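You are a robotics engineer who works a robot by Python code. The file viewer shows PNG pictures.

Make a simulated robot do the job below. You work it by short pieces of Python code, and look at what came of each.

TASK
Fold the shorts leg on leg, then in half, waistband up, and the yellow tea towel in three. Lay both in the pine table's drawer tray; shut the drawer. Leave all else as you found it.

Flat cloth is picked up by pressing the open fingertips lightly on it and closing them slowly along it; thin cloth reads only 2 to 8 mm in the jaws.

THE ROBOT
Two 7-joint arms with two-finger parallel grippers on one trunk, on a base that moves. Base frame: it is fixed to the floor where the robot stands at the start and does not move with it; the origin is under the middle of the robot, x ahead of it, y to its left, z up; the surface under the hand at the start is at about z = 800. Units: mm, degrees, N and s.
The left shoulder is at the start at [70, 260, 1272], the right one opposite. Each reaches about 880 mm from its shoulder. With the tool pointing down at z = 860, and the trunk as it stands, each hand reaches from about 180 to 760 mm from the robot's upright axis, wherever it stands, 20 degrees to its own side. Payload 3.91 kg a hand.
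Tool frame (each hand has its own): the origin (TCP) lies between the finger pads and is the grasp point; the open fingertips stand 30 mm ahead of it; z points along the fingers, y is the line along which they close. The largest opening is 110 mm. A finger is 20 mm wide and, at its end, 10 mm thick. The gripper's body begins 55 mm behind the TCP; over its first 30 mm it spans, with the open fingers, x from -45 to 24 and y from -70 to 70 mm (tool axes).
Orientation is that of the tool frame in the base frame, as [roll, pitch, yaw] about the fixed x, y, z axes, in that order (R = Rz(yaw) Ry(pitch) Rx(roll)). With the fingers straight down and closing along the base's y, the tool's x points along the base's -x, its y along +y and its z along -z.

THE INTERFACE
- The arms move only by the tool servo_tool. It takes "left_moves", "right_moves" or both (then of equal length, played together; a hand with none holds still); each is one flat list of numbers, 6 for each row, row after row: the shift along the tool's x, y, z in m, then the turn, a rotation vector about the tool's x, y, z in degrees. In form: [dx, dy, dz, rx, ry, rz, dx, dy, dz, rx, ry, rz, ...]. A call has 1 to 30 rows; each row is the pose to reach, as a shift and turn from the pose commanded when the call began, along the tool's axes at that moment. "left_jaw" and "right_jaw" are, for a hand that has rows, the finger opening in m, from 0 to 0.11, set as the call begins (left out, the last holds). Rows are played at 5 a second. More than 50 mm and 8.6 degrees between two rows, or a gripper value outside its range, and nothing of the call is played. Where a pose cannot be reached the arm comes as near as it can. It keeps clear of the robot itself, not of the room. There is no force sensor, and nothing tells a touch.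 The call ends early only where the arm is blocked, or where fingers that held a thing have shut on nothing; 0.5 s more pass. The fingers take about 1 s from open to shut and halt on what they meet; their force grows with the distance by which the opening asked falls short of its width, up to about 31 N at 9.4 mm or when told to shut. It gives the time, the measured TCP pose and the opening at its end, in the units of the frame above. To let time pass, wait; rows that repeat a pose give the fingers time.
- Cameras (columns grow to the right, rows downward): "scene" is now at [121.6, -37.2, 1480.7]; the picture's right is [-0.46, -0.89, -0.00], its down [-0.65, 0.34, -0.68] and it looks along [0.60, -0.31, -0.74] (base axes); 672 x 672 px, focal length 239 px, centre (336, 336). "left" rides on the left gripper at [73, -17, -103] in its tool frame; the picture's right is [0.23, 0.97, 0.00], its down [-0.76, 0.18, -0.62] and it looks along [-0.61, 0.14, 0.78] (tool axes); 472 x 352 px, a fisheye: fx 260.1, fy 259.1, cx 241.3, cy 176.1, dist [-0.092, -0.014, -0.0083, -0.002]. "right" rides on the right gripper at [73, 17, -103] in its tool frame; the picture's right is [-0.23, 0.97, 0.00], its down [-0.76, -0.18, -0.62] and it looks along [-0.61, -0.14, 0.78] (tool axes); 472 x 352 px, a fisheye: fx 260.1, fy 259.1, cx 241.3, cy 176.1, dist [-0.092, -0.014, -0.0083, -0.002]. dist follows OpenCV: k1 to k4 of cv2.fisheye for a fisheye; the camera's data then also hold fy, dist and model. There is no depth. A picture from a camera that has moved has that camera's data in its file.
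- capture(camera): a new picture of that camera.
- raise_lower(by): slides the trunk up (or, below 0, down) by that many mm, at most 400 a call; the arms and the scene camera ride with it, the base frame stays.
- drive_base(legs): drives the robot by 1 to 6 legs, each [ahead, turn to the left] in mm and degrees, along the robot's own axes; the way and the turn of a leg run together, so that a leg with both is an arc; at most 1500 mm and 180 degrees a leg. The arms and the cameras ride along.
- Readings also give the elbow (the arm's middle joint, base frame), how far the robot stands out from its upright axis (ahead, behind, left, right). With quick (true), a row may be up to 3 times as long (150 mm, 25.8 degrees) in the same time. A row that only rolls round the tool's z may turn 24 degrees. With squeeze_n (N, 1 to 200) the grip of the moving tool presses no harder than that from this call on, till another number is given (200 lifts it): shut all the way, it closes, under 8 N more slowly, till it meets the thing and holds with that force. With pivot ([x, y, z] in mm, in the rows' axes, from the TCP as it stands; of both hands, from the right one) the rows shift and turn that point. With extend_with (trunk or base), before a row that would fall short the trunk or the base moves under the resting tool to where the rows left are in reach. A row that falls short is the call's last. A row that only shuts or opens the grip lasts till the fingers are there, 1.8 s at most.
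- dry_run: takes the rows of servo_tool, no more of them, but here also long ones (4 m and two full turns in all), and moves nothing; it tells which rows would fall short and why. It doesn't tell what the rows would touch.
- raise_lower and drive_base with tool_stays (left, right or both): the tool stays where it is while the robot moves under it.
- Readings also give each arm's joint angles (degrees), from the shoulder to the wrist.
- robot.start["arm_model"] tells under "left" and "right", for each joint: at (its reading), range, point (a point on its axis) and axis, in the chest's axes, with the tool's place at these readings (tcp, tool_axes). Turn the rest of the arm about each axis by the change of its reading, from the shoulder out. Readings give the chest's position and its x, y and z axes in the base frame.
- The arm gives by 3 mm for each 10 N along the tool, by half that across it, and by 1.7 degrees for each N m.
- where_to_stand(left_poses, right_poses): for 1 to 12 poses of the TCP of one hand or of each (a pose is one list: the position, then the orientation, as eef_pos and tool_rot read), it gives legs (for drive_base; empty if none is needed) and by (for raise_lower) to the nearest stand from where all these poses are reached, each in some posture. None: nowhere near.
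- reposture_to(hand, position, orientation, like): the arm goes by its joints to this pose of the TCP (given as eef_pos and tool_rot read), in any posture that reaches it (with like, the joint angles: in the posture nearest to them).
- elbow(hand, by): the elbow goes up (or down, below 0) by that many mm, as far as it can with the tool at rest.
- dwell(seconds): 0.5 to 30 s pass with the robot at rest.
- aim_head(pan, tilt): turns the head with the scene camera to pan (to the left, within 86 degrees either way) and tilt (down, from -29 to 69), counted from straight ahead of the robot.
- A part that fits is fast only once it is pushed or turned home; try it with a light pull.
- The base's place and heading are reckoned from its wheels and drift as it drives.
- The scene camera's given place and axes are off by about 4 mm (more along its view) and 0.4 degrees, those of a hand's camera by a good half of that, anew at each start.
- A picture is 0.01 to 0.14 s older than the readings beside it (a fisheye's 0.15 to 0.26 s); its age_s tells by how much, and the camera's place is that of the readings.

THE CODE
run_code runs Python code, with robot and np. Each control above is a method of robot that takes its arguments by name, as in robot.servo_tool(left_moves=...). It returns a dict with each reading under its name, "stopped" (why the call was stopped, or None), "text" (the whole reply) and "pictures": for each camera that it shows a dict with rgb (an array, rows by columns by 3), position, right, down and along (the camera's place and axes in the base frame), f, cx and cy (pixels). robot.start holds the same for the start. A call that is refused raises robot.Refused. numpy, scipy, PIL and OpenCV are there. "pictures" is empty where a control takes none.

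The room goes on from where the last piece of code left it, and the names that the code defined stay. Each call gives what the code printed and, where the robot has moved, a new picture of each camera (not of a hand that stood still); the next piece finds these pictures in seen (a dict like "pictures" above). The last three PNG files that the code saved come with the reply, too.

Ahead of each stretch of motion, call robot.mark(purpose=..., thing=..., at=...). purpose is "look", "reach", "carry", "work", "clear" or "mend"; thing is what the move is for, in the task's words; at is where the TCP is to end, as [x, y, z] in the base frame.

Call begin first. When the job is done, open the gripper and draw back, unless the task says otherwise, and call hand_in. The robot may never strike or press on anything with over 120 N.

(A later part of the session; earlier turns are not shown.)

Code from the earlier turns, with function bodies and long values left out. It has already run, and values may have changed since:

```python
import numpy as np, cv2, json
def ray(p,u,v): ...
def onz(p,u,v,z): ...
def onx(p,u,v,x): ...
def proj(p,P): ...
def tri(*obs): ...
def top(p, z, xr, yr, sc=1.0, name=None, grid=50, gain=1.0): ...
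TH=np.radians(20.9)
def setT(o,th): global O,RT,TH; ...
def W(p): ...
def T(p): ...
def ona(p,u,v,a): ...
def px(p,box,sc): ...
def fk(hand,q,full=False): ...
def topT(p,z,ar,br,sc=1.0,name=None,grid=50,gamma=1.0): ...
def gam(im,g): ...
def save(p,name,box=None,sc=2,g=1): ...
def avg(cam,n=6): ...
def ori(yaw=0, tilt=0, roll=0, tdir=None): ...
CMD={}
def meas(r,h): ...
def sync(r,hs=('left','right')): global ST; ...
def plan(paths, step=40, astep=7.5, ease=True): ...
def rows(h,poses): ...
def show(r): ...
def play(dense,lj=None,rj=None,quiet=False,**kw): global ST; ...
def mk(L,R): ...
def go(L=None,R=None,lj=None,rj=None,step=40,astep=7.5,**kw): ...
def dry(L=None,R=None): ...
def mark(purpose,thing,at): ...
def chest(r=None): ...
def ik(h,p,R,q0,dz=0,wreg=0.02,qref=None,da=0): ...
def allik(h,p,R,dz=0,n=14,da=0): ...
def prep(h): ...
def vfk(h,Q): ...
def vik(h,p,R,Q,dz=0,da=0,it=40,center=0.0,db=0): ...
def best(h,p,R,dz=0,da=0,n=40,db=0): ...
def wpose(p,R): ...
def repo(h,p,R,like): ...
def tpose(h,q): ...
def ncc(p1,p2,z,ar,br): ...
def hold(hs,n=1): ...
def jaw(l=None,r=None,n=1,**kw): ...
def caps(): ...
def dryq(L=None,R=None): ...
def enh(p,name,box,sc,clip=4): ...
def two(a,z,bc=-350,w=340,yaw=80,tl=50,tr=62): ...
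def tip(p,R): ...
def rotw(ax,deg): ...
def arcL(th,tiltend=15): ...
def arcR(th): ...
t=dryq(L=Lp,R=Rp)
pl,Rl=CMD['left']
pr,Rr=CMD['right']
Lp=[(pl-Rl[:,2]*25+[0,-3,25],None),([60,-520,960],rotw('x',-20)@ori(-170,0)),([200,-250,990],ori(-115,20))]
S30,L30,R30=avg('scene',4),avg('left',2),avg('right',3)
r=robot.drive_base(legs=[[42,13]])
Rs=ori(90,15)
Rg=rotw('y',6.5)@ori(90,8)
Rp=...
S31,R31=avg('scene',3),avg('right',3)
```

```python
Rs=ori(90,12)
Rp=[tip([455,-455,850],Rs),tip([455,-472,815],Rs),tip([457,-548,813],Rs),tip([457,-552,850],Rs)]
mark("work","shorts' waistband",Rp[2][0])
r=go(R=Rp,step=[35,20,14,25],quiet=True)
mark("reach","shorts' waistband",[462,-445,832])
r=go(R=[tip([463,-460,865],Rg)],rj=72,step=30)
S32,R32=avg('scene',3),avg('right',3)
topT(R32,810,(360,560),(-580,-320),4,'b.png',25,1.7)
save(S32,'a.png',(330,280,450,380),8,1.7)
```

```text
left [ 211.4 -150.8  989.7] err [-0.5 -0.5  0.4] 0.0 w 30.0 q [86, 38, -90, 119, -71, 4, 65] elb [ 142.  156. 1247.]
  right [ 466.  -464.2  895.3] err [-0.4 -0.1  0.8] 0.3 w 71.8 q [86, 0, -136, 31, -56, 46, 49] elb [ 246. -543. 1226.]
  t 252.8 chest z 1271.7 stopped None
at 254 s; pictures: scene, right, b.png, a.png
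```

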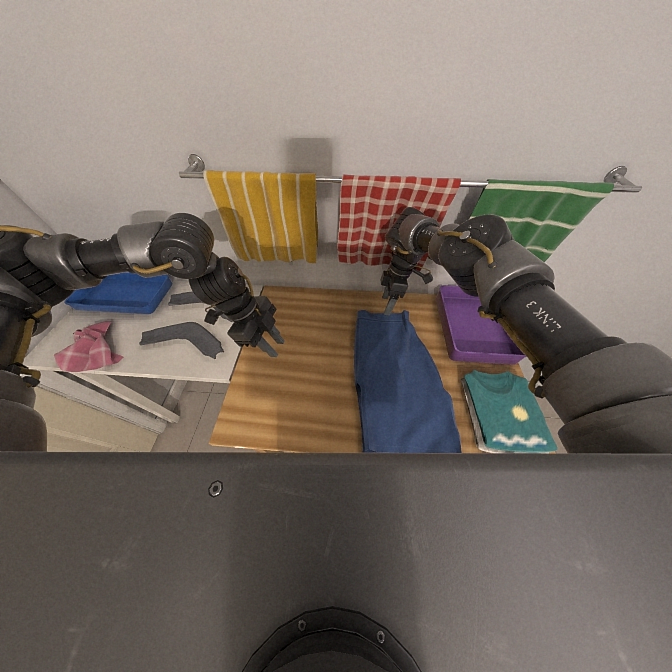

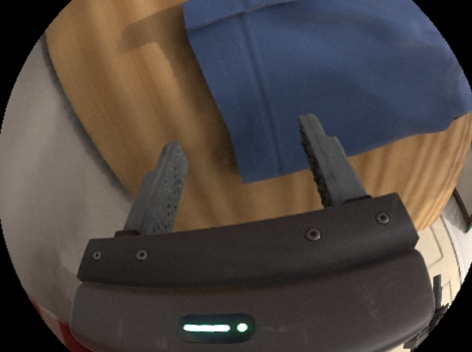

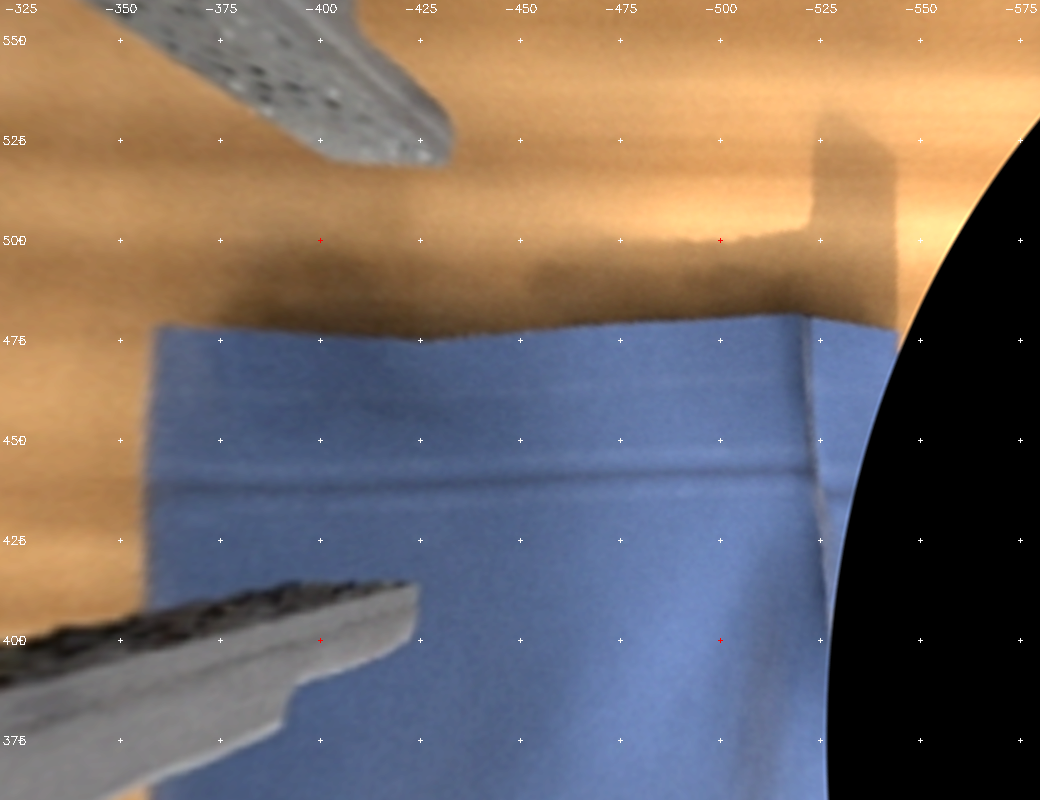

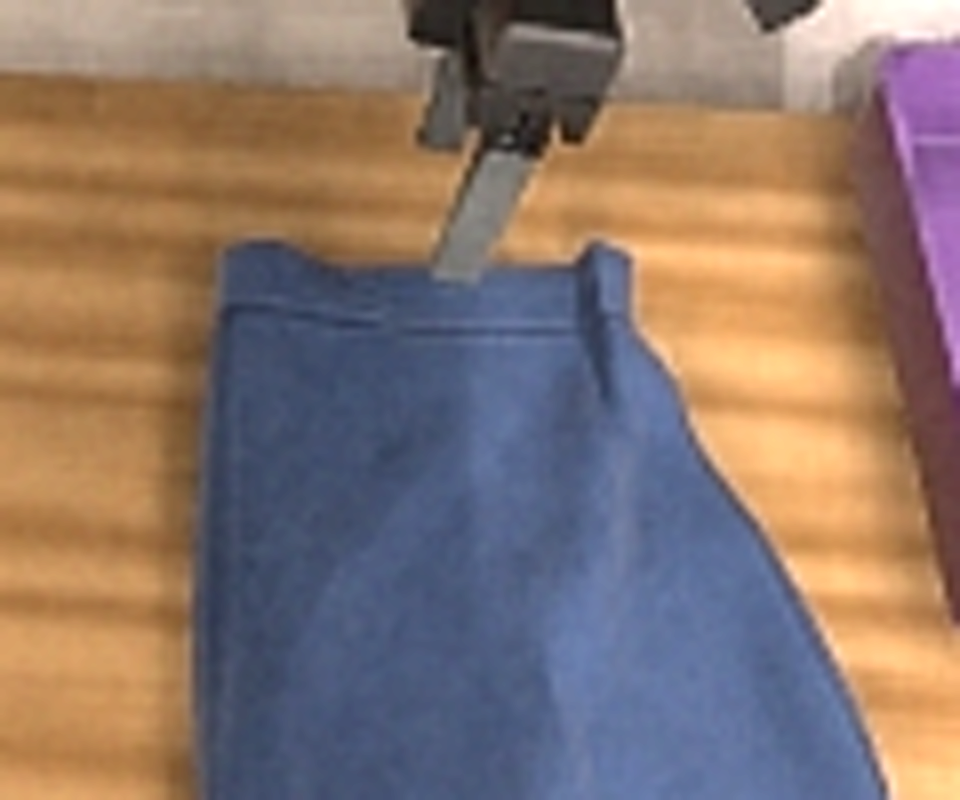

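```python
Rp=[tip([452,-448,830],Rg),tip([451,-447,804],Rg)]
print(dryq(R=Rp))
r=go(R=Rp,step=[20,9])
R33a=robot.capture(camera='right')['pictures']['right']
dense={'right':[tip([451,-447,z],Rg) for z in (804,803.5,803,802.5,802,801.5,801,801,801)]}
r=play(dense,rj=0,squeeze_n=7)
r=play(hold(['right'],5),rj=0,squeeze_n=200)
S33,R33=avg('scene',2),avg('right',2)
save(R33a,'a.png',(100,20,380,230),3.6,1.9)
save(R33,'b.png',(100,0,380,230),3.6,1.9)
```

```text
every row is in reach
  left [ 210.5 -150.9  990.1] err [-1.4 -0.6  0.8] 0.1 w 30.0 q [86, 38, -90, 119, -71, 4, 65] elb [ 142.  156. 1247.]
  right [ 453.7 -452.   835.8] err [-0.7 -0.8  2.3] 0.4 w 71.4 q [79, -4, -140, 25, -50, 46, 52] elb [ 234. -524. 1178.]
  t 255.5 chest z 1271.8 stopped None
  left [ 210.4 -150.8  990. ] err [-1.5 -0.6  0.7] 0.1 w 30.0 q [85, 38, -90, 119, -71, 4, 65] elb [ 142.  156. 1247.]
  right [ 454.6 -452.3  835.7] err [ 0.2 -1.1  5.2] 0.3 w 12.2 q [79, -4, -142, 25, -48, 48, 54] elb [ 234. -524. 1179.]
  t 262.0 chest z 1272.2 stopped None
  left [ 210.2 -151.1  990.2] err [-1.7 -0.8  0.9] 0.1 w 30.0 q [85, 38, -90, 119, -71, 4, 65] elb [ 142.  156. 1247.]
  right [ 455.  -452.8  836.8] err [ 0.6 -1.6  6.3] 0.4 w 8.0 q [79, -4, -142, 25, -48, 48, 55] elb [ 235. -523. 1179.]
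  t 263.1 chest z 1272.2 stopped None
at 263 s; pictures: scene, right, a.png, b.png
```

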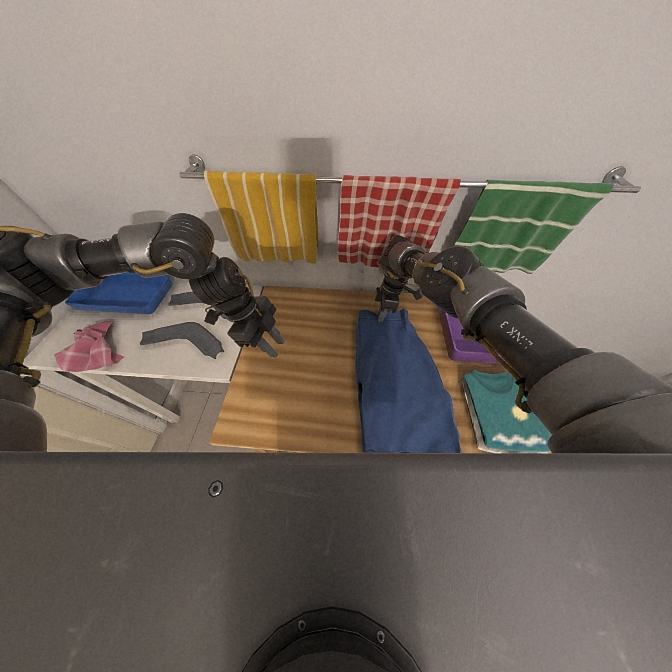

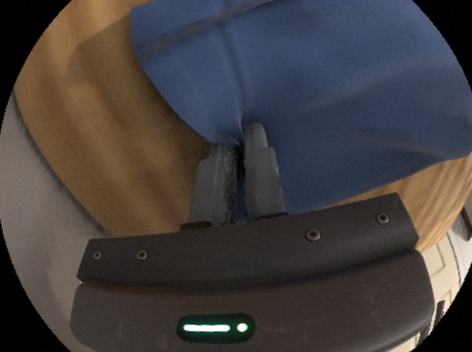

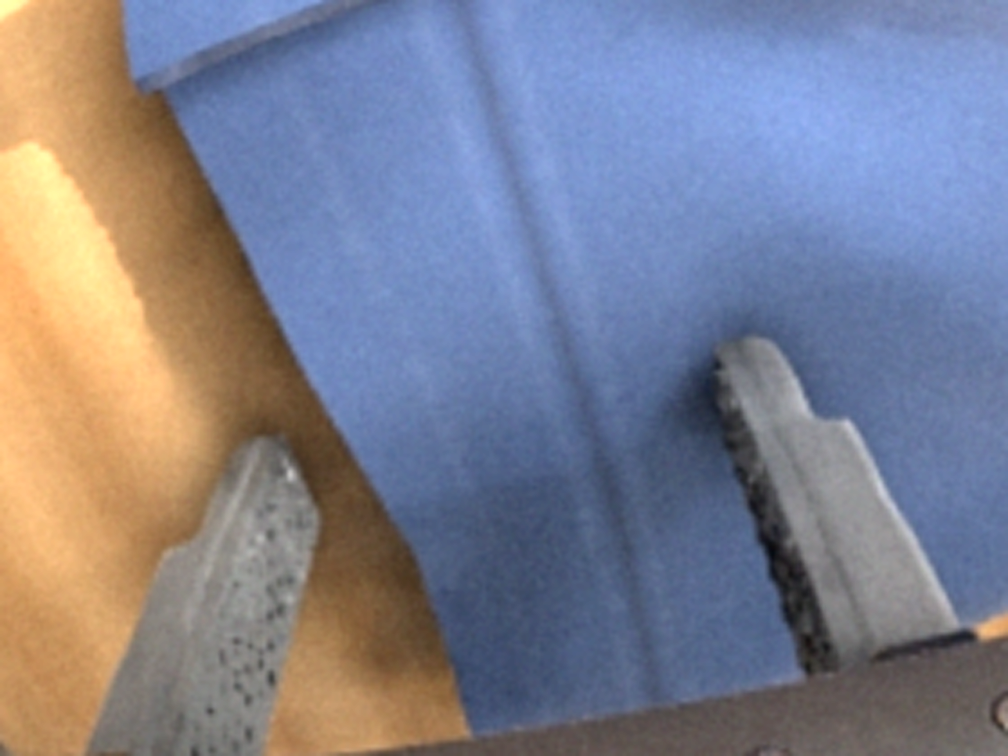

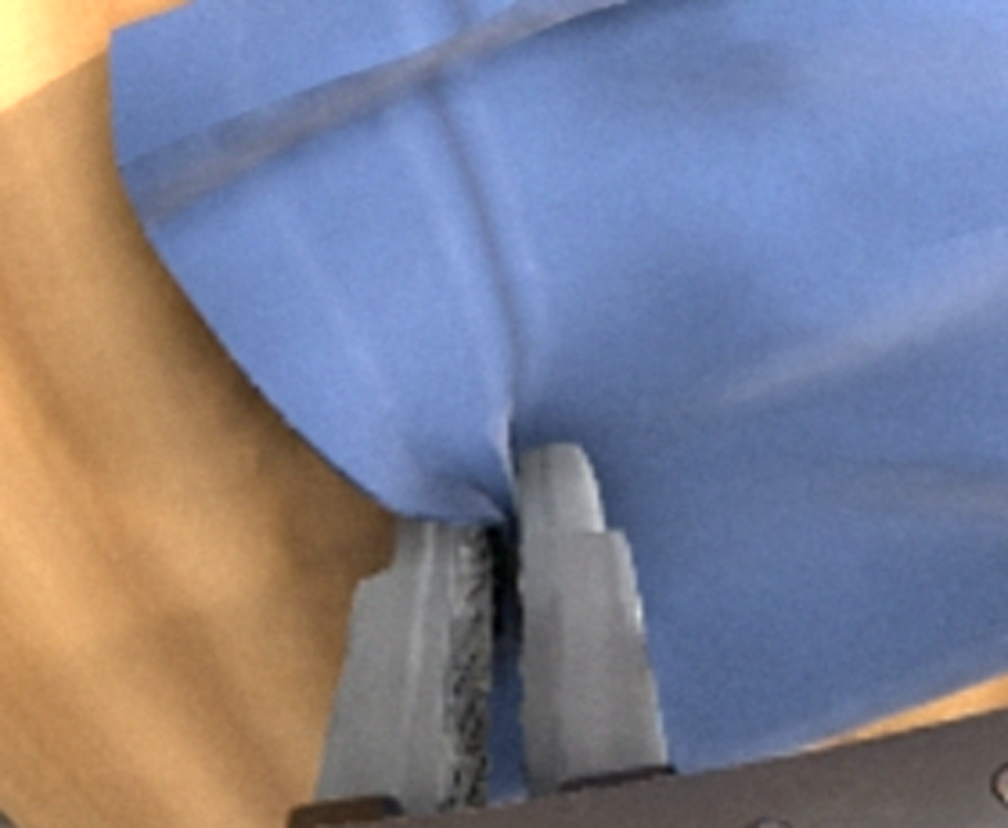

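```python
def arc2(th,fw=30,sd=25):
    f=th/180;t=np.radians(th);g=max(0,(f-0.3)/0.7)
    R=rotw('y',6.5-(fw+6.5)*g)@ori(90,8+(sd-8)*g)
    return tip([252+199*np.cos(t),-447-12*f,805+0.84*199*np.sin(t)+22*f],R)
ths=[15,30,45,60,75,90,105,120,135,150,165,180]
for fw,sd in((45,35),(35,30),(25,25),(15,20)):
    print(fw,sd,dryq(R=[arc2(t,fw,sd) for t in ths]))
mark("work","shorts, in half",arc2(180)[0])
r=go(R=[arc2(t) for t in (10,22,35,48)],step=18)
S34,L34,R34=caps()
save(L34,'a.png',(230,100,430,260),5,2.0)
save(R34,'b.png',(60,0,420,230),3,1.9)
save(S34,'c.png',(330,260,470,400),6,1.7)
```

```text
45 35 right hand would fall short: row 8, 9, 10, 11, 12 (row 8: joint 4 at its end (1 is at the shoulder); short by 42.0 mm and 5.0 degrees; another posture of the arm reaches 
35 30 right hand would fall short: row 8, 9, 10, 11, 12 (row 8: joint 3, 4 at its end (1 is at the shoulder); short by 25.0 mm and 3.0 degrees; another posture of the arm reach
25 25 right hand would fall short: row 8, 9, 10, 11, 12 (row 8: joint 4 at its end (1 is at the shoulder); short by 14.0 mm and 1.0 degrees; another posture of the arm reaches 
15 20 right hand would fall short: row 9, 10, 11, 12 (row 9: joint 4 at its end (1 is at the shoulder); short by 45.0 mm and 3.0 degrees; another posture of the arm reaches the
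  left [ 211.6 -151.1  989.7] err [-0.3 -0.8  0.4] 0.0 w 30.0 q [85, 38, -90, 119, -71, 4, 65] elb [ 142.  156. 1247.]
  right [ 388.7 -455.2  965.3] err [ 0.2 -0.8  0.7] 0.3 w 4.9 q [97, 16, -116, 74, -64, 22, 64] elb [ 247. -646. 1304.]
  t 266.0 chest z 1272.1 stopped None
at 267 s; pictures: scene, right, a.png, b.png, c.png
```

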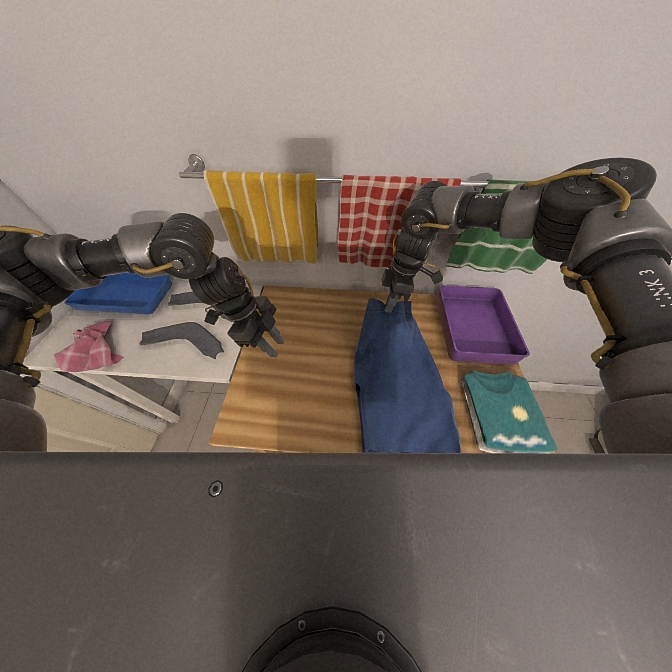

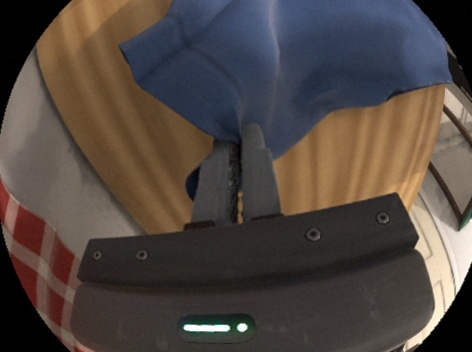

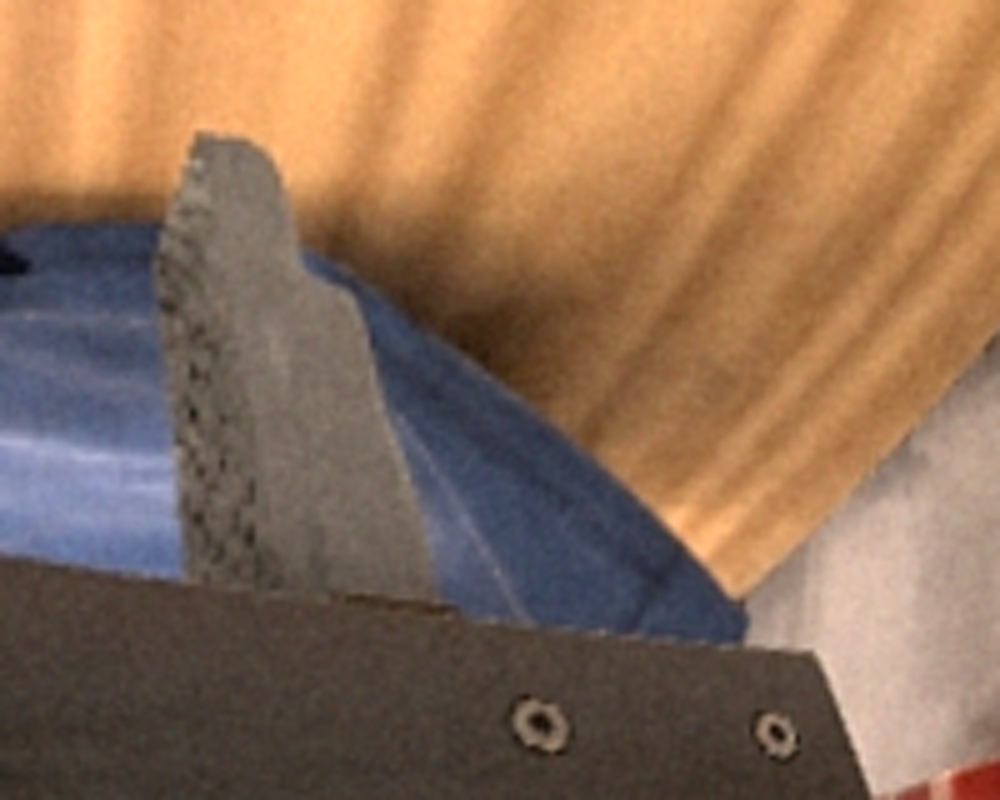

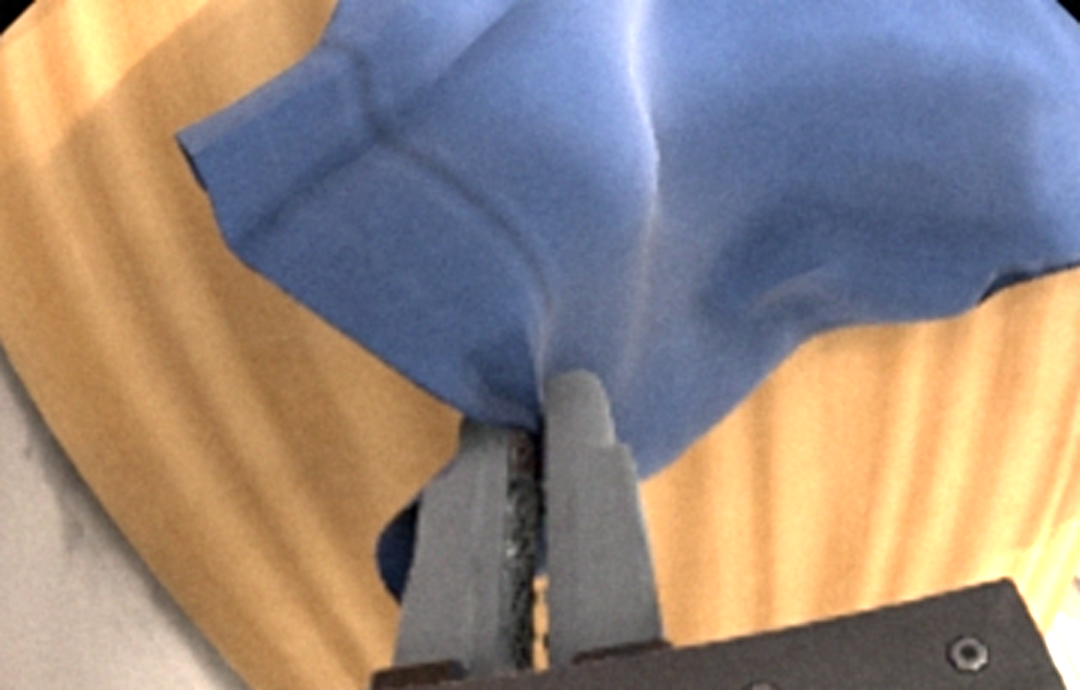

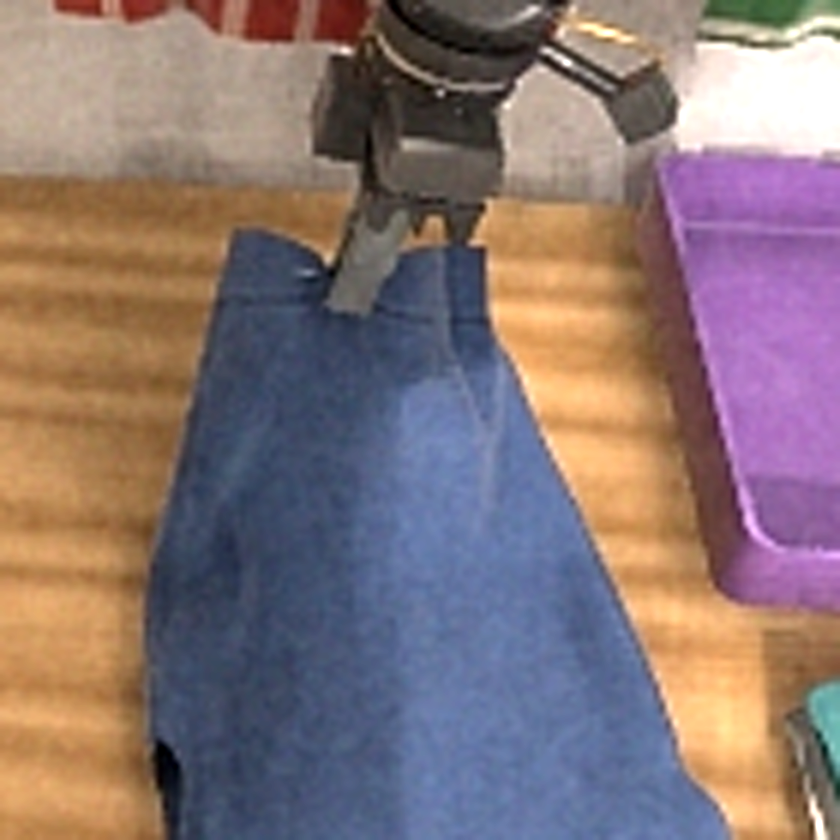

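```python
r=robot.drive_base(legs=[[-125,0]],tool_stays='right');ST=r;show(r);sync(r)
print(T([*r['robot x, y, heading'][:2],0]),r['robot x, y, heading'][2]-np.degrees(TH))
ths=[60,72,84,96,108,120,132,144,156,168]
for fw,sd in((45,35),(38,32),(30,30),(20,25),(10,20)):
    Rp=[arc2(t,fw,sd) for t in ths+[180]]
    t=dryq(R=Rp);print(fw,sd,t)
    if t.startswith('every'):break
if t.startswith('every'):
    r=go(R=Rp[:-1],step=22)
    S35,L35,R35=caps()
    topT(S35,815,(-40,360),(-700,-280),2.4,'a.png',50,1.7)
    save(R35,'b.png',(60,0,420,230),3,1.9)
    save(L35,'c.png',(100,40,430,240),3.4,2.0)
```

```text
left [ 121.1 -155.7  989.2] err [-90.8  -5.4  -0.1] 0.0 w 30.0 q [85, 38, -90, 119, -71, 4, 65] elb [  51.  151. 1247.]
  right [ 387.1 -453.8  964.5] err [-1.4  0.6 -0.1] 0.3 w 4.9 q [93, -3, -139, 30, -60, 53, 49] elb [ 156. -531. 1266.]
  t 269.3 chest z 1272.1 stopped None
[-302.99835404 -341.75793692    0.        ] 3.978843995974213
45 35 every row is in reach
  left [ 120.7 -155.4  989.3] err [-0.4  0.3  0.1] 0.1 w 30.0 q [85, 38, -90, 119, -71, 4, 65] elb [  50.  152. 1246.]
  right [  39.9 -474.6  879.8] err [-1.1 -0.3  0.1] 0.2 w 4.6 q [26, 54, -93, 138, 26, -50, -25] elb [ -91. -877. 1049.]
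  t 275.2 chest z 1271.5 stopped None
at 275 s; pictures: scene, right, left, a.png, b.png, c.png
```

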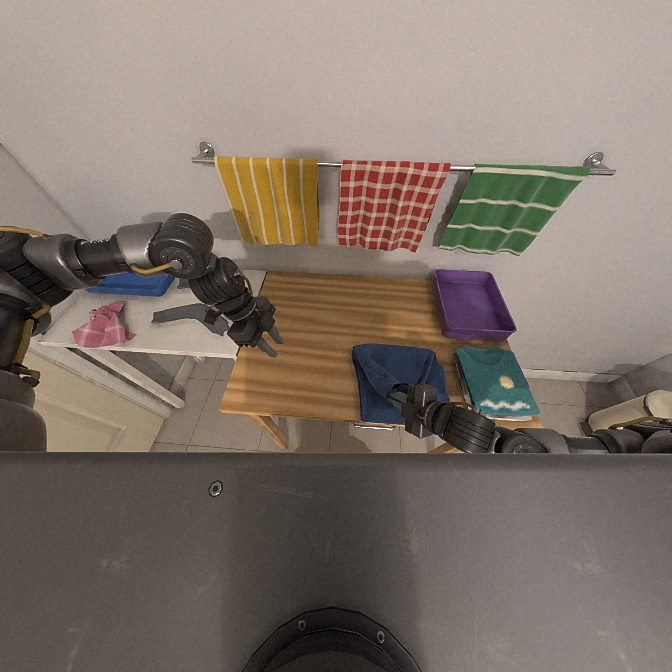

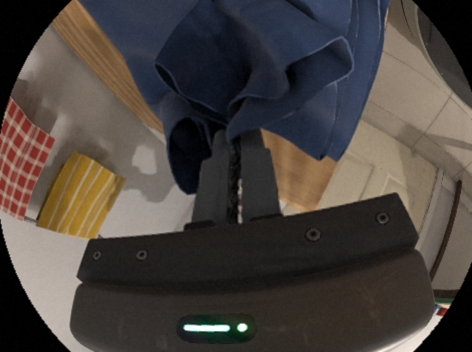

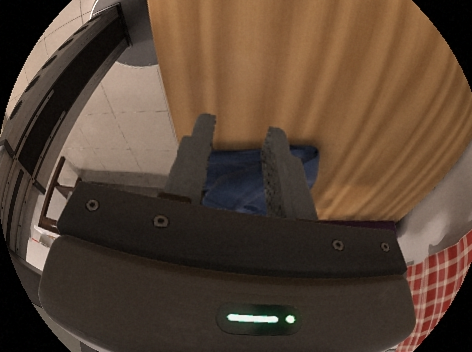

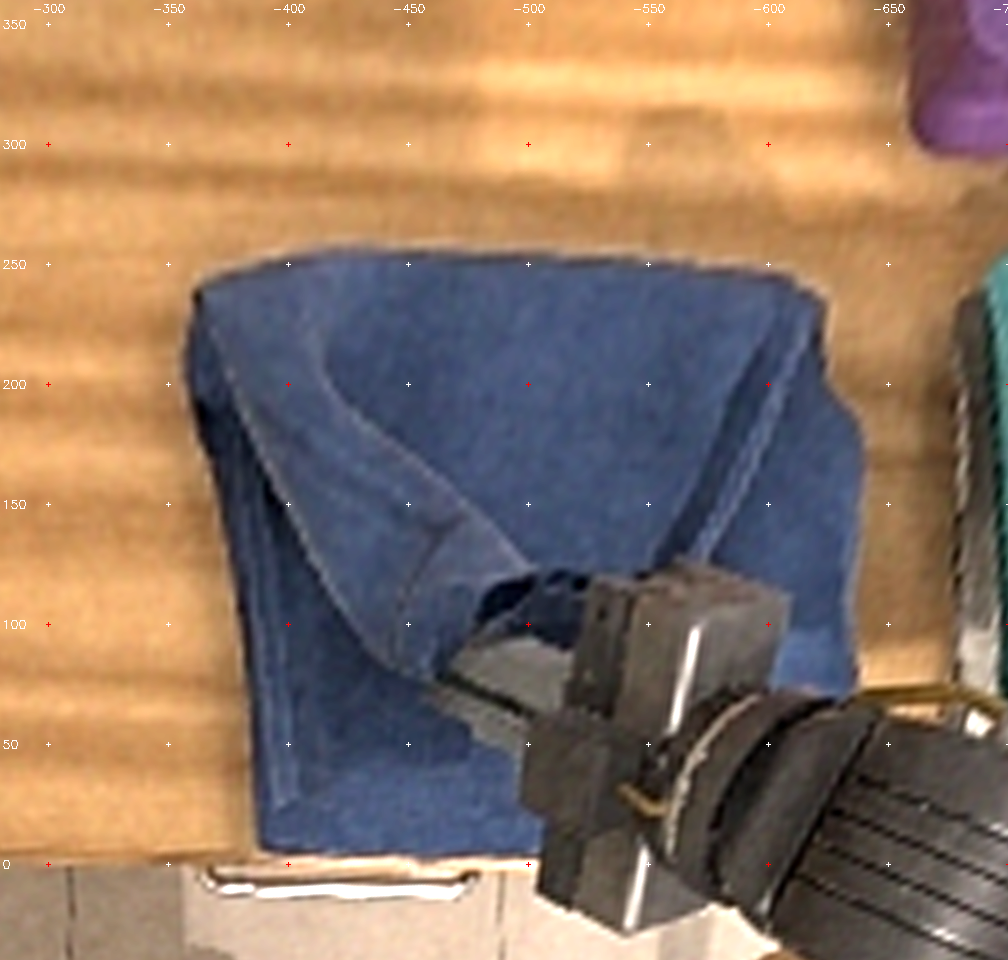

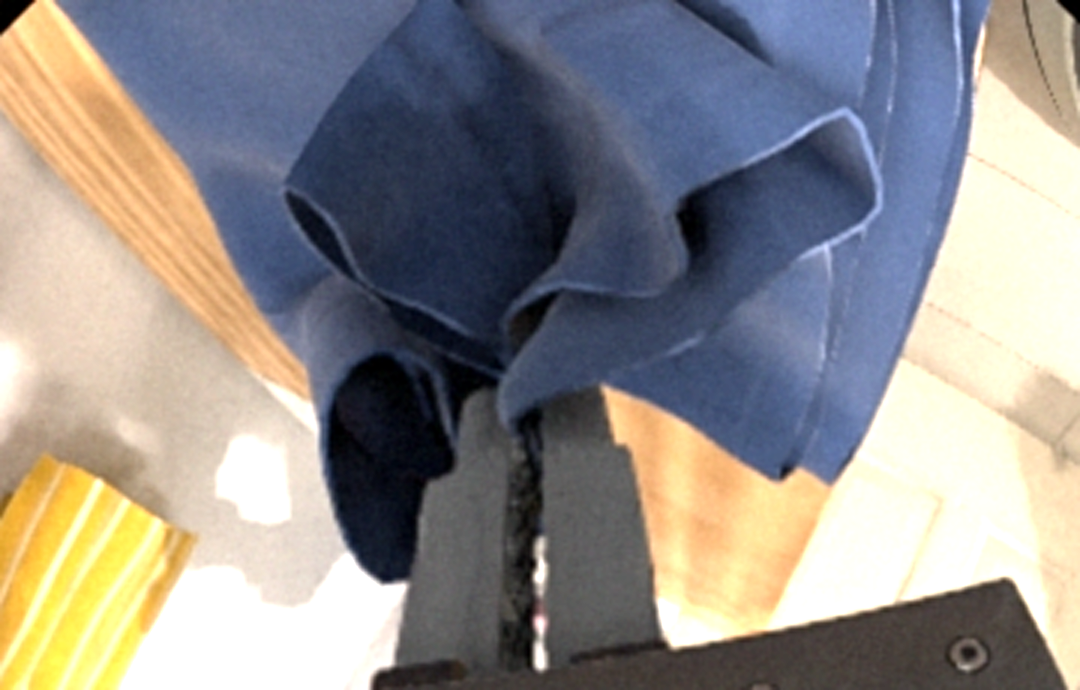

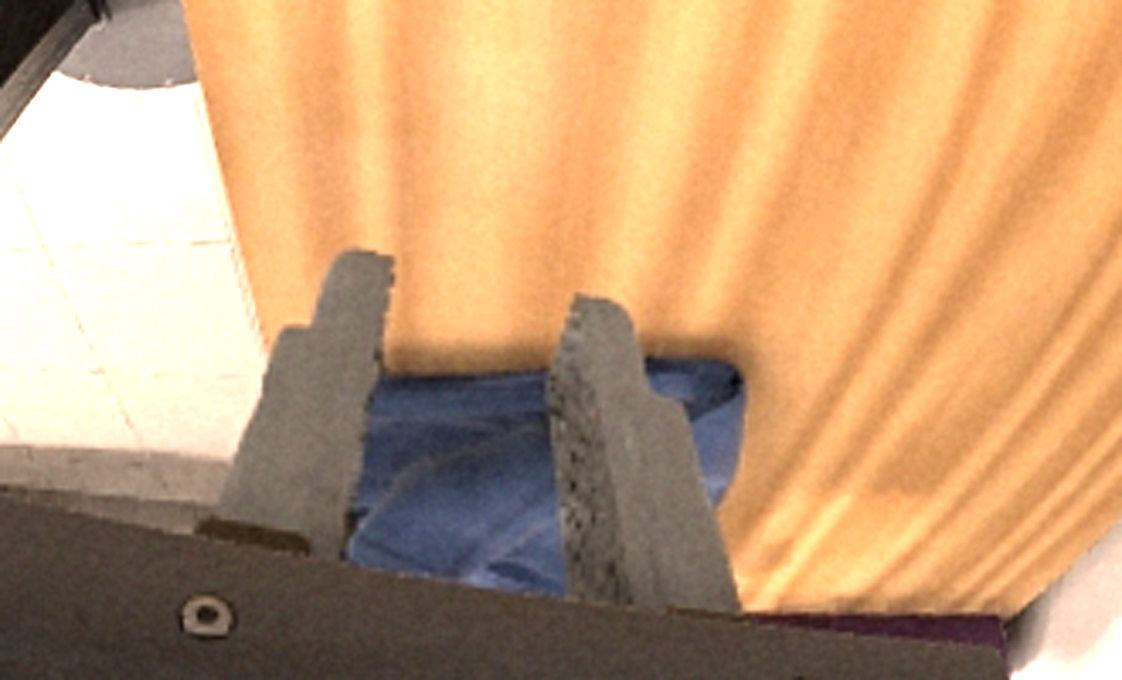

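```python
for fw,sd in((40,-10),(30,-10),(40,0),(30,0),(20,0),(30,10),(20,10),(10,0)):
    Rr=rotw('y',-fw)@ori(90,sd)
    Rp=[tip([52,-462,850],Rr),tip([48,-462,830],Rr)]
    t=dryq(R=Rp);print(fw,sd,t[:110])
    if t.startswith('every'):break
if t.startswith('every'):
    r=go(R=Rp,step=10,astep=6)
    S36,L36,R36=caps()
    topT(S36,815,(-40,360),(-700,-280),2.4,'a.png',50,1.7)
    save(R36,'b.png',(60,0,420,230),3,1.9)
```

```text
40 -10 right hand would fall short: row 1, 2 (row 1: the arm would meet the robot's body; short by 12.0 mm and 24.0 d
30 -10 right hand would fall short: row 1, 2 (row 1: the arm would meet the robot's body; short by 6.0 mm and 13.0 de
40 0 right hand would fall short: row 1, 2 (row 1: the arm would meet the robot's body; short by 7.0 mm and 14.0 de
30 0 right hand would fall short: row 2 (row 2: the arm would meet the robot's body; short by 19.0 mm and 0.0 degre
20 0 right hand would fall short: row 1, 2 (row 1: the arm would meet the robot's body; short by 2.0 mm and 6.0 deg
30 10 every row is in reach
  left [ 120.5 -155.4  989.3] err [-0.6  0.2  0.1] 0.0 w 30.0 q [85, 38, -90, 119, -71, 4, 65] elb [  50.  152. 1247.]
  right [  32.9 -467.2  855.8] err [-0.3  0.   0.2] 0.2 w 4.6 q [-6, 27, -39, 138, -19, -88, -22] elb [-218. -750.  925.]
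  t 277.5 chest z 1272.2 stopped None
at 278 s; pictures: scene, right, a.png, b.png
```

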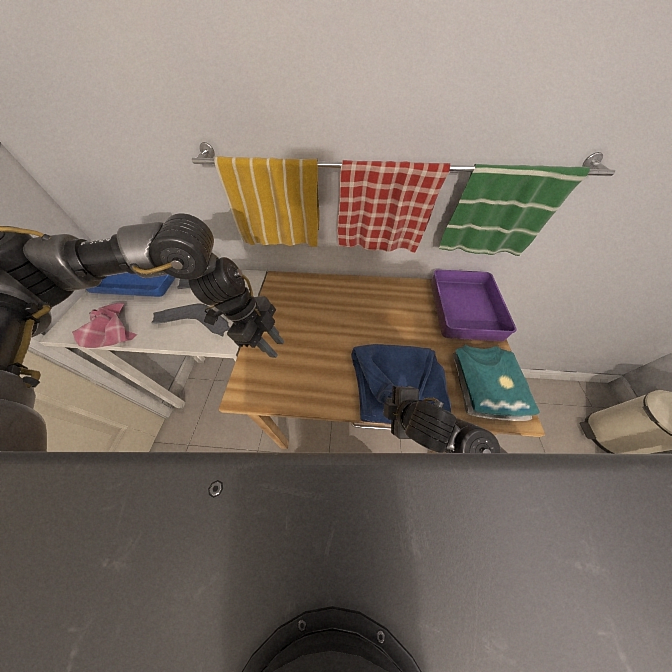

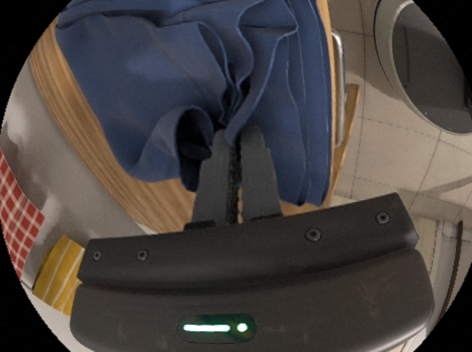

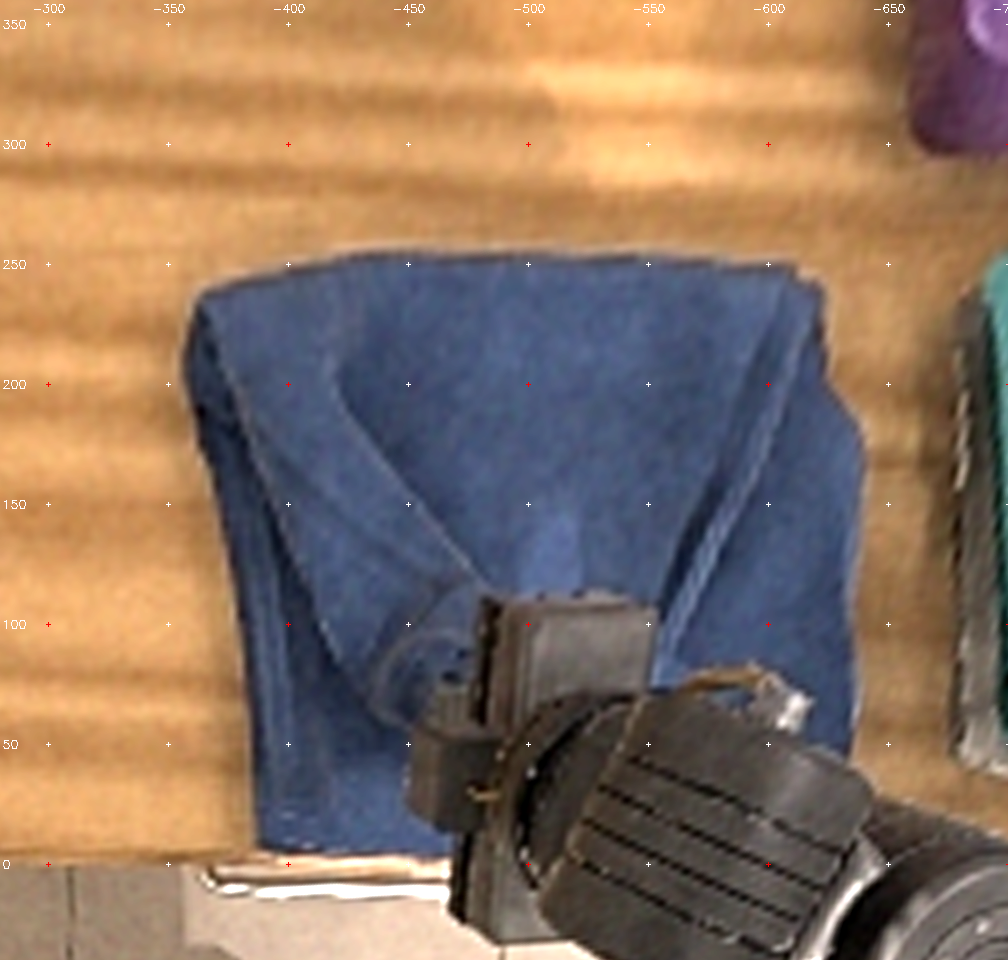

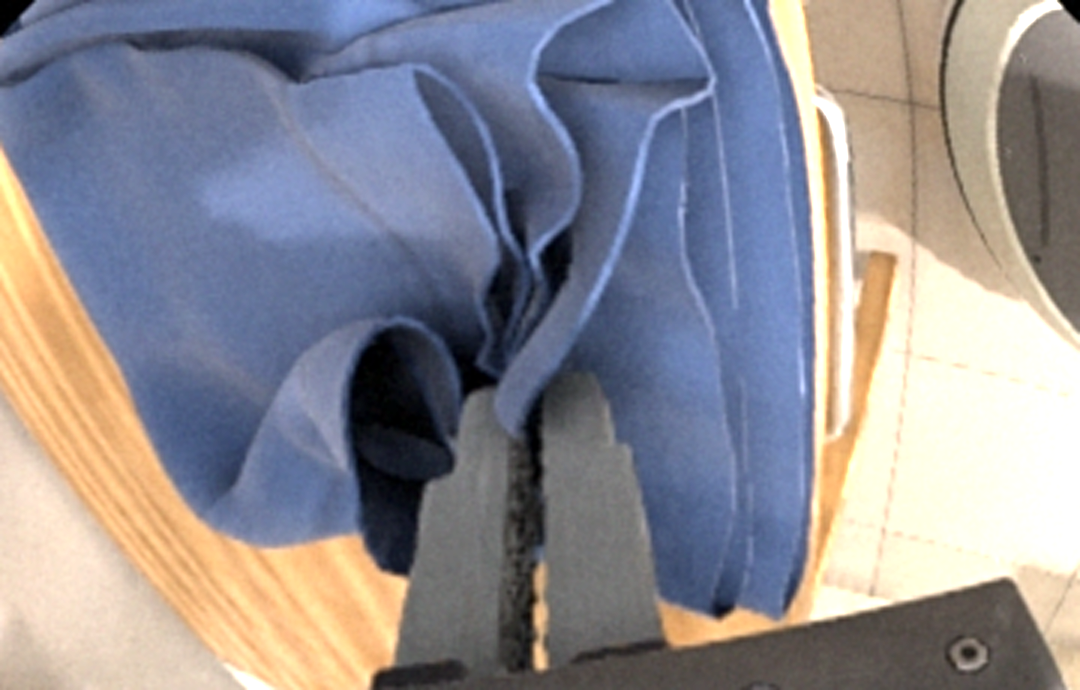

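```python
Rr=rotw('y',-24)@ori(90,12)
Rp=[tip([30,-458,826],Rr)]
t=dryq(R=Rp);print(t)
if t.startswith('every'): r=go(R=Rp,step=8,quiet=True)
mark("clear","shorts",[60,-560,960])
jaw(r=26,quiet=True)
pr,Rr=CMD['right']
Rp=[(pr-Rr[:,2]*40+[-4,-4,0],None),([70,-540,950],ori(80,25))]
print(dryq(R=Rp))
r=go(R=Rp,step=[14,30])
S37,L37,R37=avg('scene',4),avg('left',2),avg('right',3)
topT(S37,815,(-40,360),(-700,-280),2.4,'a.png',50,1.7)
save(R37,'b.png',(60,0,420,230),3,1.9)
```

```text
every row is in reach
right hand would fall short: row 1, 2 (row 1: joint 4 at its end (1 is at the shoulder); short by 13.0 mm and 0.0 degrees; another posture of the arm reaches the last pos
  left [ 121.1 -156.   989.3] err [-0.  -0.3  0.1] 0.1 w 30.0 q [85, 38, -90, 119, -71, 4, 65] elb [  50.  152. 1247.]
  right [   3.6 -473.2  877.5] err [-66.4  66.8 -72.5] 27.9 w 25.8 q [-17, 14, -29, 144, 0, -96, -57] elb [-295. -682.  910.]
  t 281.6 chest z 1271.9 stopped None
time_s: 281.6
left_eef_pos: [481.3, -289.5, 989.3]
left_tool_rot: [179.8, 19.9, 100.1]
left_gripper_width: 30.0
left_joint angles: [85.4, 38.1, -89.8, 118.7, -71.3, 3.8, 64.7]
left_elbow: [300.0, -31.0, 1247.0]
right_eef_pos: [491.9, -627.6, 877.5]
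right_tool_rot: [-155.6, 11.1, -62.9]
right_gripper_width: 25.8
right_joint angles: [-17.0, 14.3, -28.8, 143.8, 0.4, -95.6, -56.8]
right_elbow: [294.0, -933.0, 910.0]
right hand out of reach, approached as far as the arm can: row 4 (row 4: joint 4 at its end (1 is at the shoulder); short by 13.0 mm and 0.0 degrees)
right joints allow a turn about the tool's z of: [240.0, -130.0]
trunk travel left (down, up): [-782.0, 158.0]
robot x, y, heading: [1
Traceback (most recent call last):
  File "code80", line 11, in <module>
    r=go(R=Rp,step=[14,30])
  File "code10", line 93, in go
    return play(plan(mk(L,R),step,astep),lj,rj,**kw)
  File "code10", line 84, in play
    show(r);print(r['text'][:700]);sync(r,list(dense));raise RuntimeError('stopped')
                                                       ^^^^^^^^^^^^^^^^^^^^^^^^^^^^^
RuntimeError: stopped
at 282 s; pictures: scene, right
```

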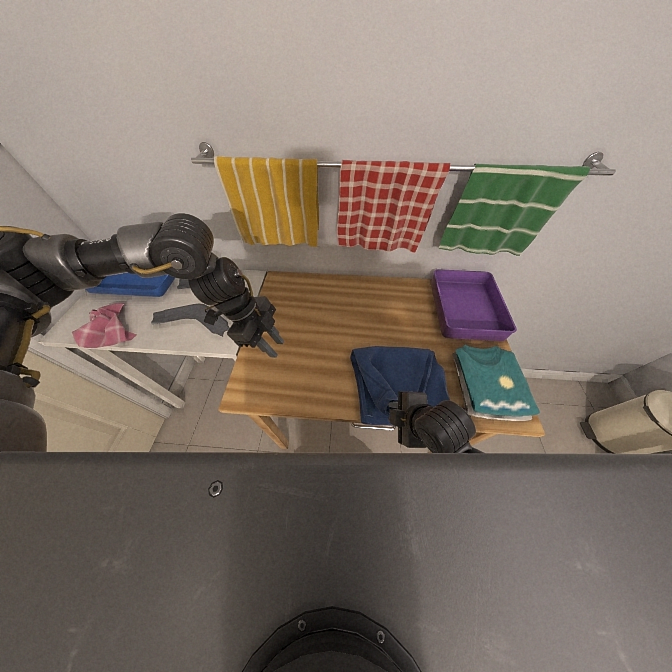

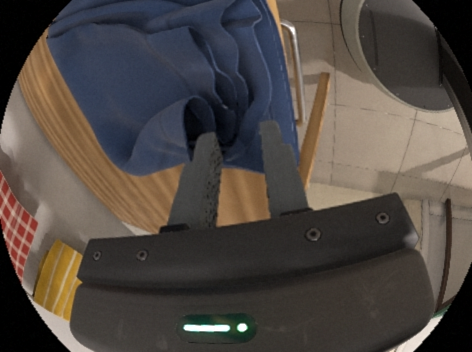

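```python
def sgo(L=None,R=None,**kw):
    t=dryq(L=L,R=R)
    if not t.startswith('every'): raise RuntimeError('dry run: '+t)
    return go(L=L,R=R,**kw)
for Rp in ([([25,-520,890],rotw('y',-15)@ori(90,30)),([130,-620,960],ori(80,35))],[([30,-500,885],rotw('y',-15)@ori(90,25)),([150,-620,960],ori(70,45))],[([60,-520,890],rotw('y',-20)@ori(90,30)),([180,-600,950],ori(60,50))]):
    t=dryq(R=Rp);print(t)
    if t.startswith('every'):break
r=sgo(R=Rp,step=30)
S37,L37,R37=avg('scene',4),avg('left',2),avg('right',3)
topT(S37,815,(-40,360),(-700,-280),2.4,'a.png',50,1.7)
save(R37,'b.png',(160,0,460,230),3.6,1.9)
```

```text
right hand would fall short: row 1, 2 (row 1: joint 4 at its end (1 is at the shoulder); short by 50.0 mm and 18.0 degrees; another posture of the arm reaches the last po
right hand would fall short: row 2 (row 2: joint 5, 6 at its end (1 is at the shoulder); short by 163.0 mm and 27.0 degrees; another posture of the arm reaches the last p
right hand would fall short: row 2 (row 2: joint 5, 6 at its end (1 is at the shoulder); short by 158.0 mm and 39.0 degrees; another posture of the arm reaches the last p
Traceback (most recent call last):
  File "code81", line 9, in <module>
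    r=sgo(R=Rp,step=30)
  File "code81", line 4, in sgo
    if not t.startswith('every'): raise RuntimeError('dry run: '+t)
                                  ^^^^^^^^^^^^^^^^^^^^^^^^^^^^^^^^^
RuntimeError: dry run: right hand would fall short: row 2 (row 2: joint 5, 6 at its end (1 is at the shoulder); short by 158.0 mm and 39.0 degrees; another posture of the arm reaches the last p
at 282 s; pictures: scene
```

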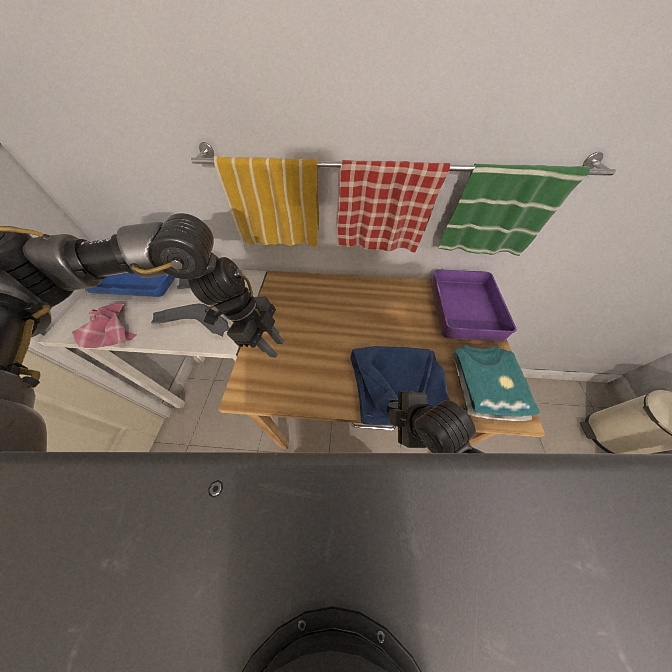

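```python
def first(cands,hand='right'):
    for w in cands:
        t=dryq(**{('R' if hand=='right' else 'L'):w})
        print(t[:120])
        if t.startswith('every'): return w
Rp=first([[([60,-500,900],rotw('y',-25)@ori(80,12)),(p,ori(yaw,tilt,tdir=td))] for p,yaw,tilt,td in(([130,-610,950],60,40,35),([130,-610,950],45,45,25),([130,-610,950],30,50,15),([130,-600,930],20,50,10))])
if Rp:
    r=sgo(R=Rp,step=30)
    S37,L37,R37=avg('scene',4),avg('left',2),avg('right',3)
    topT(S37,815,(-40,360),(-700,-280),2.4,'a.png',50,1.7)
    save(R37,'b.png',(160,0,460,230),3.6,1.9)
```

```text
right hand would fall short: row 2 (row 2: joint 5, 6 at its end (1 is at the shoulder); short by 9.0 mm and 1.0 degrees
every row is in reach
  left [ 120.6 -155.3  989.3] err [-0.5  0.3  0.1] 0.1 w 30.0 q [85, 38, -90, 119, -71, 4, 65] elb [  50.  152. 1247.]
  right [ 129.4 -609.4  950.6] err [-0.6  0.6  0.6] 0.2 w 25.8 q [0, 4, 0, 141, 68, -109, -99] elb [-184. -621.  895.]
  t 283.9 chest z 1271.9 stopped None
at 284 s; pictures: scene, right, a.png, b.png
```

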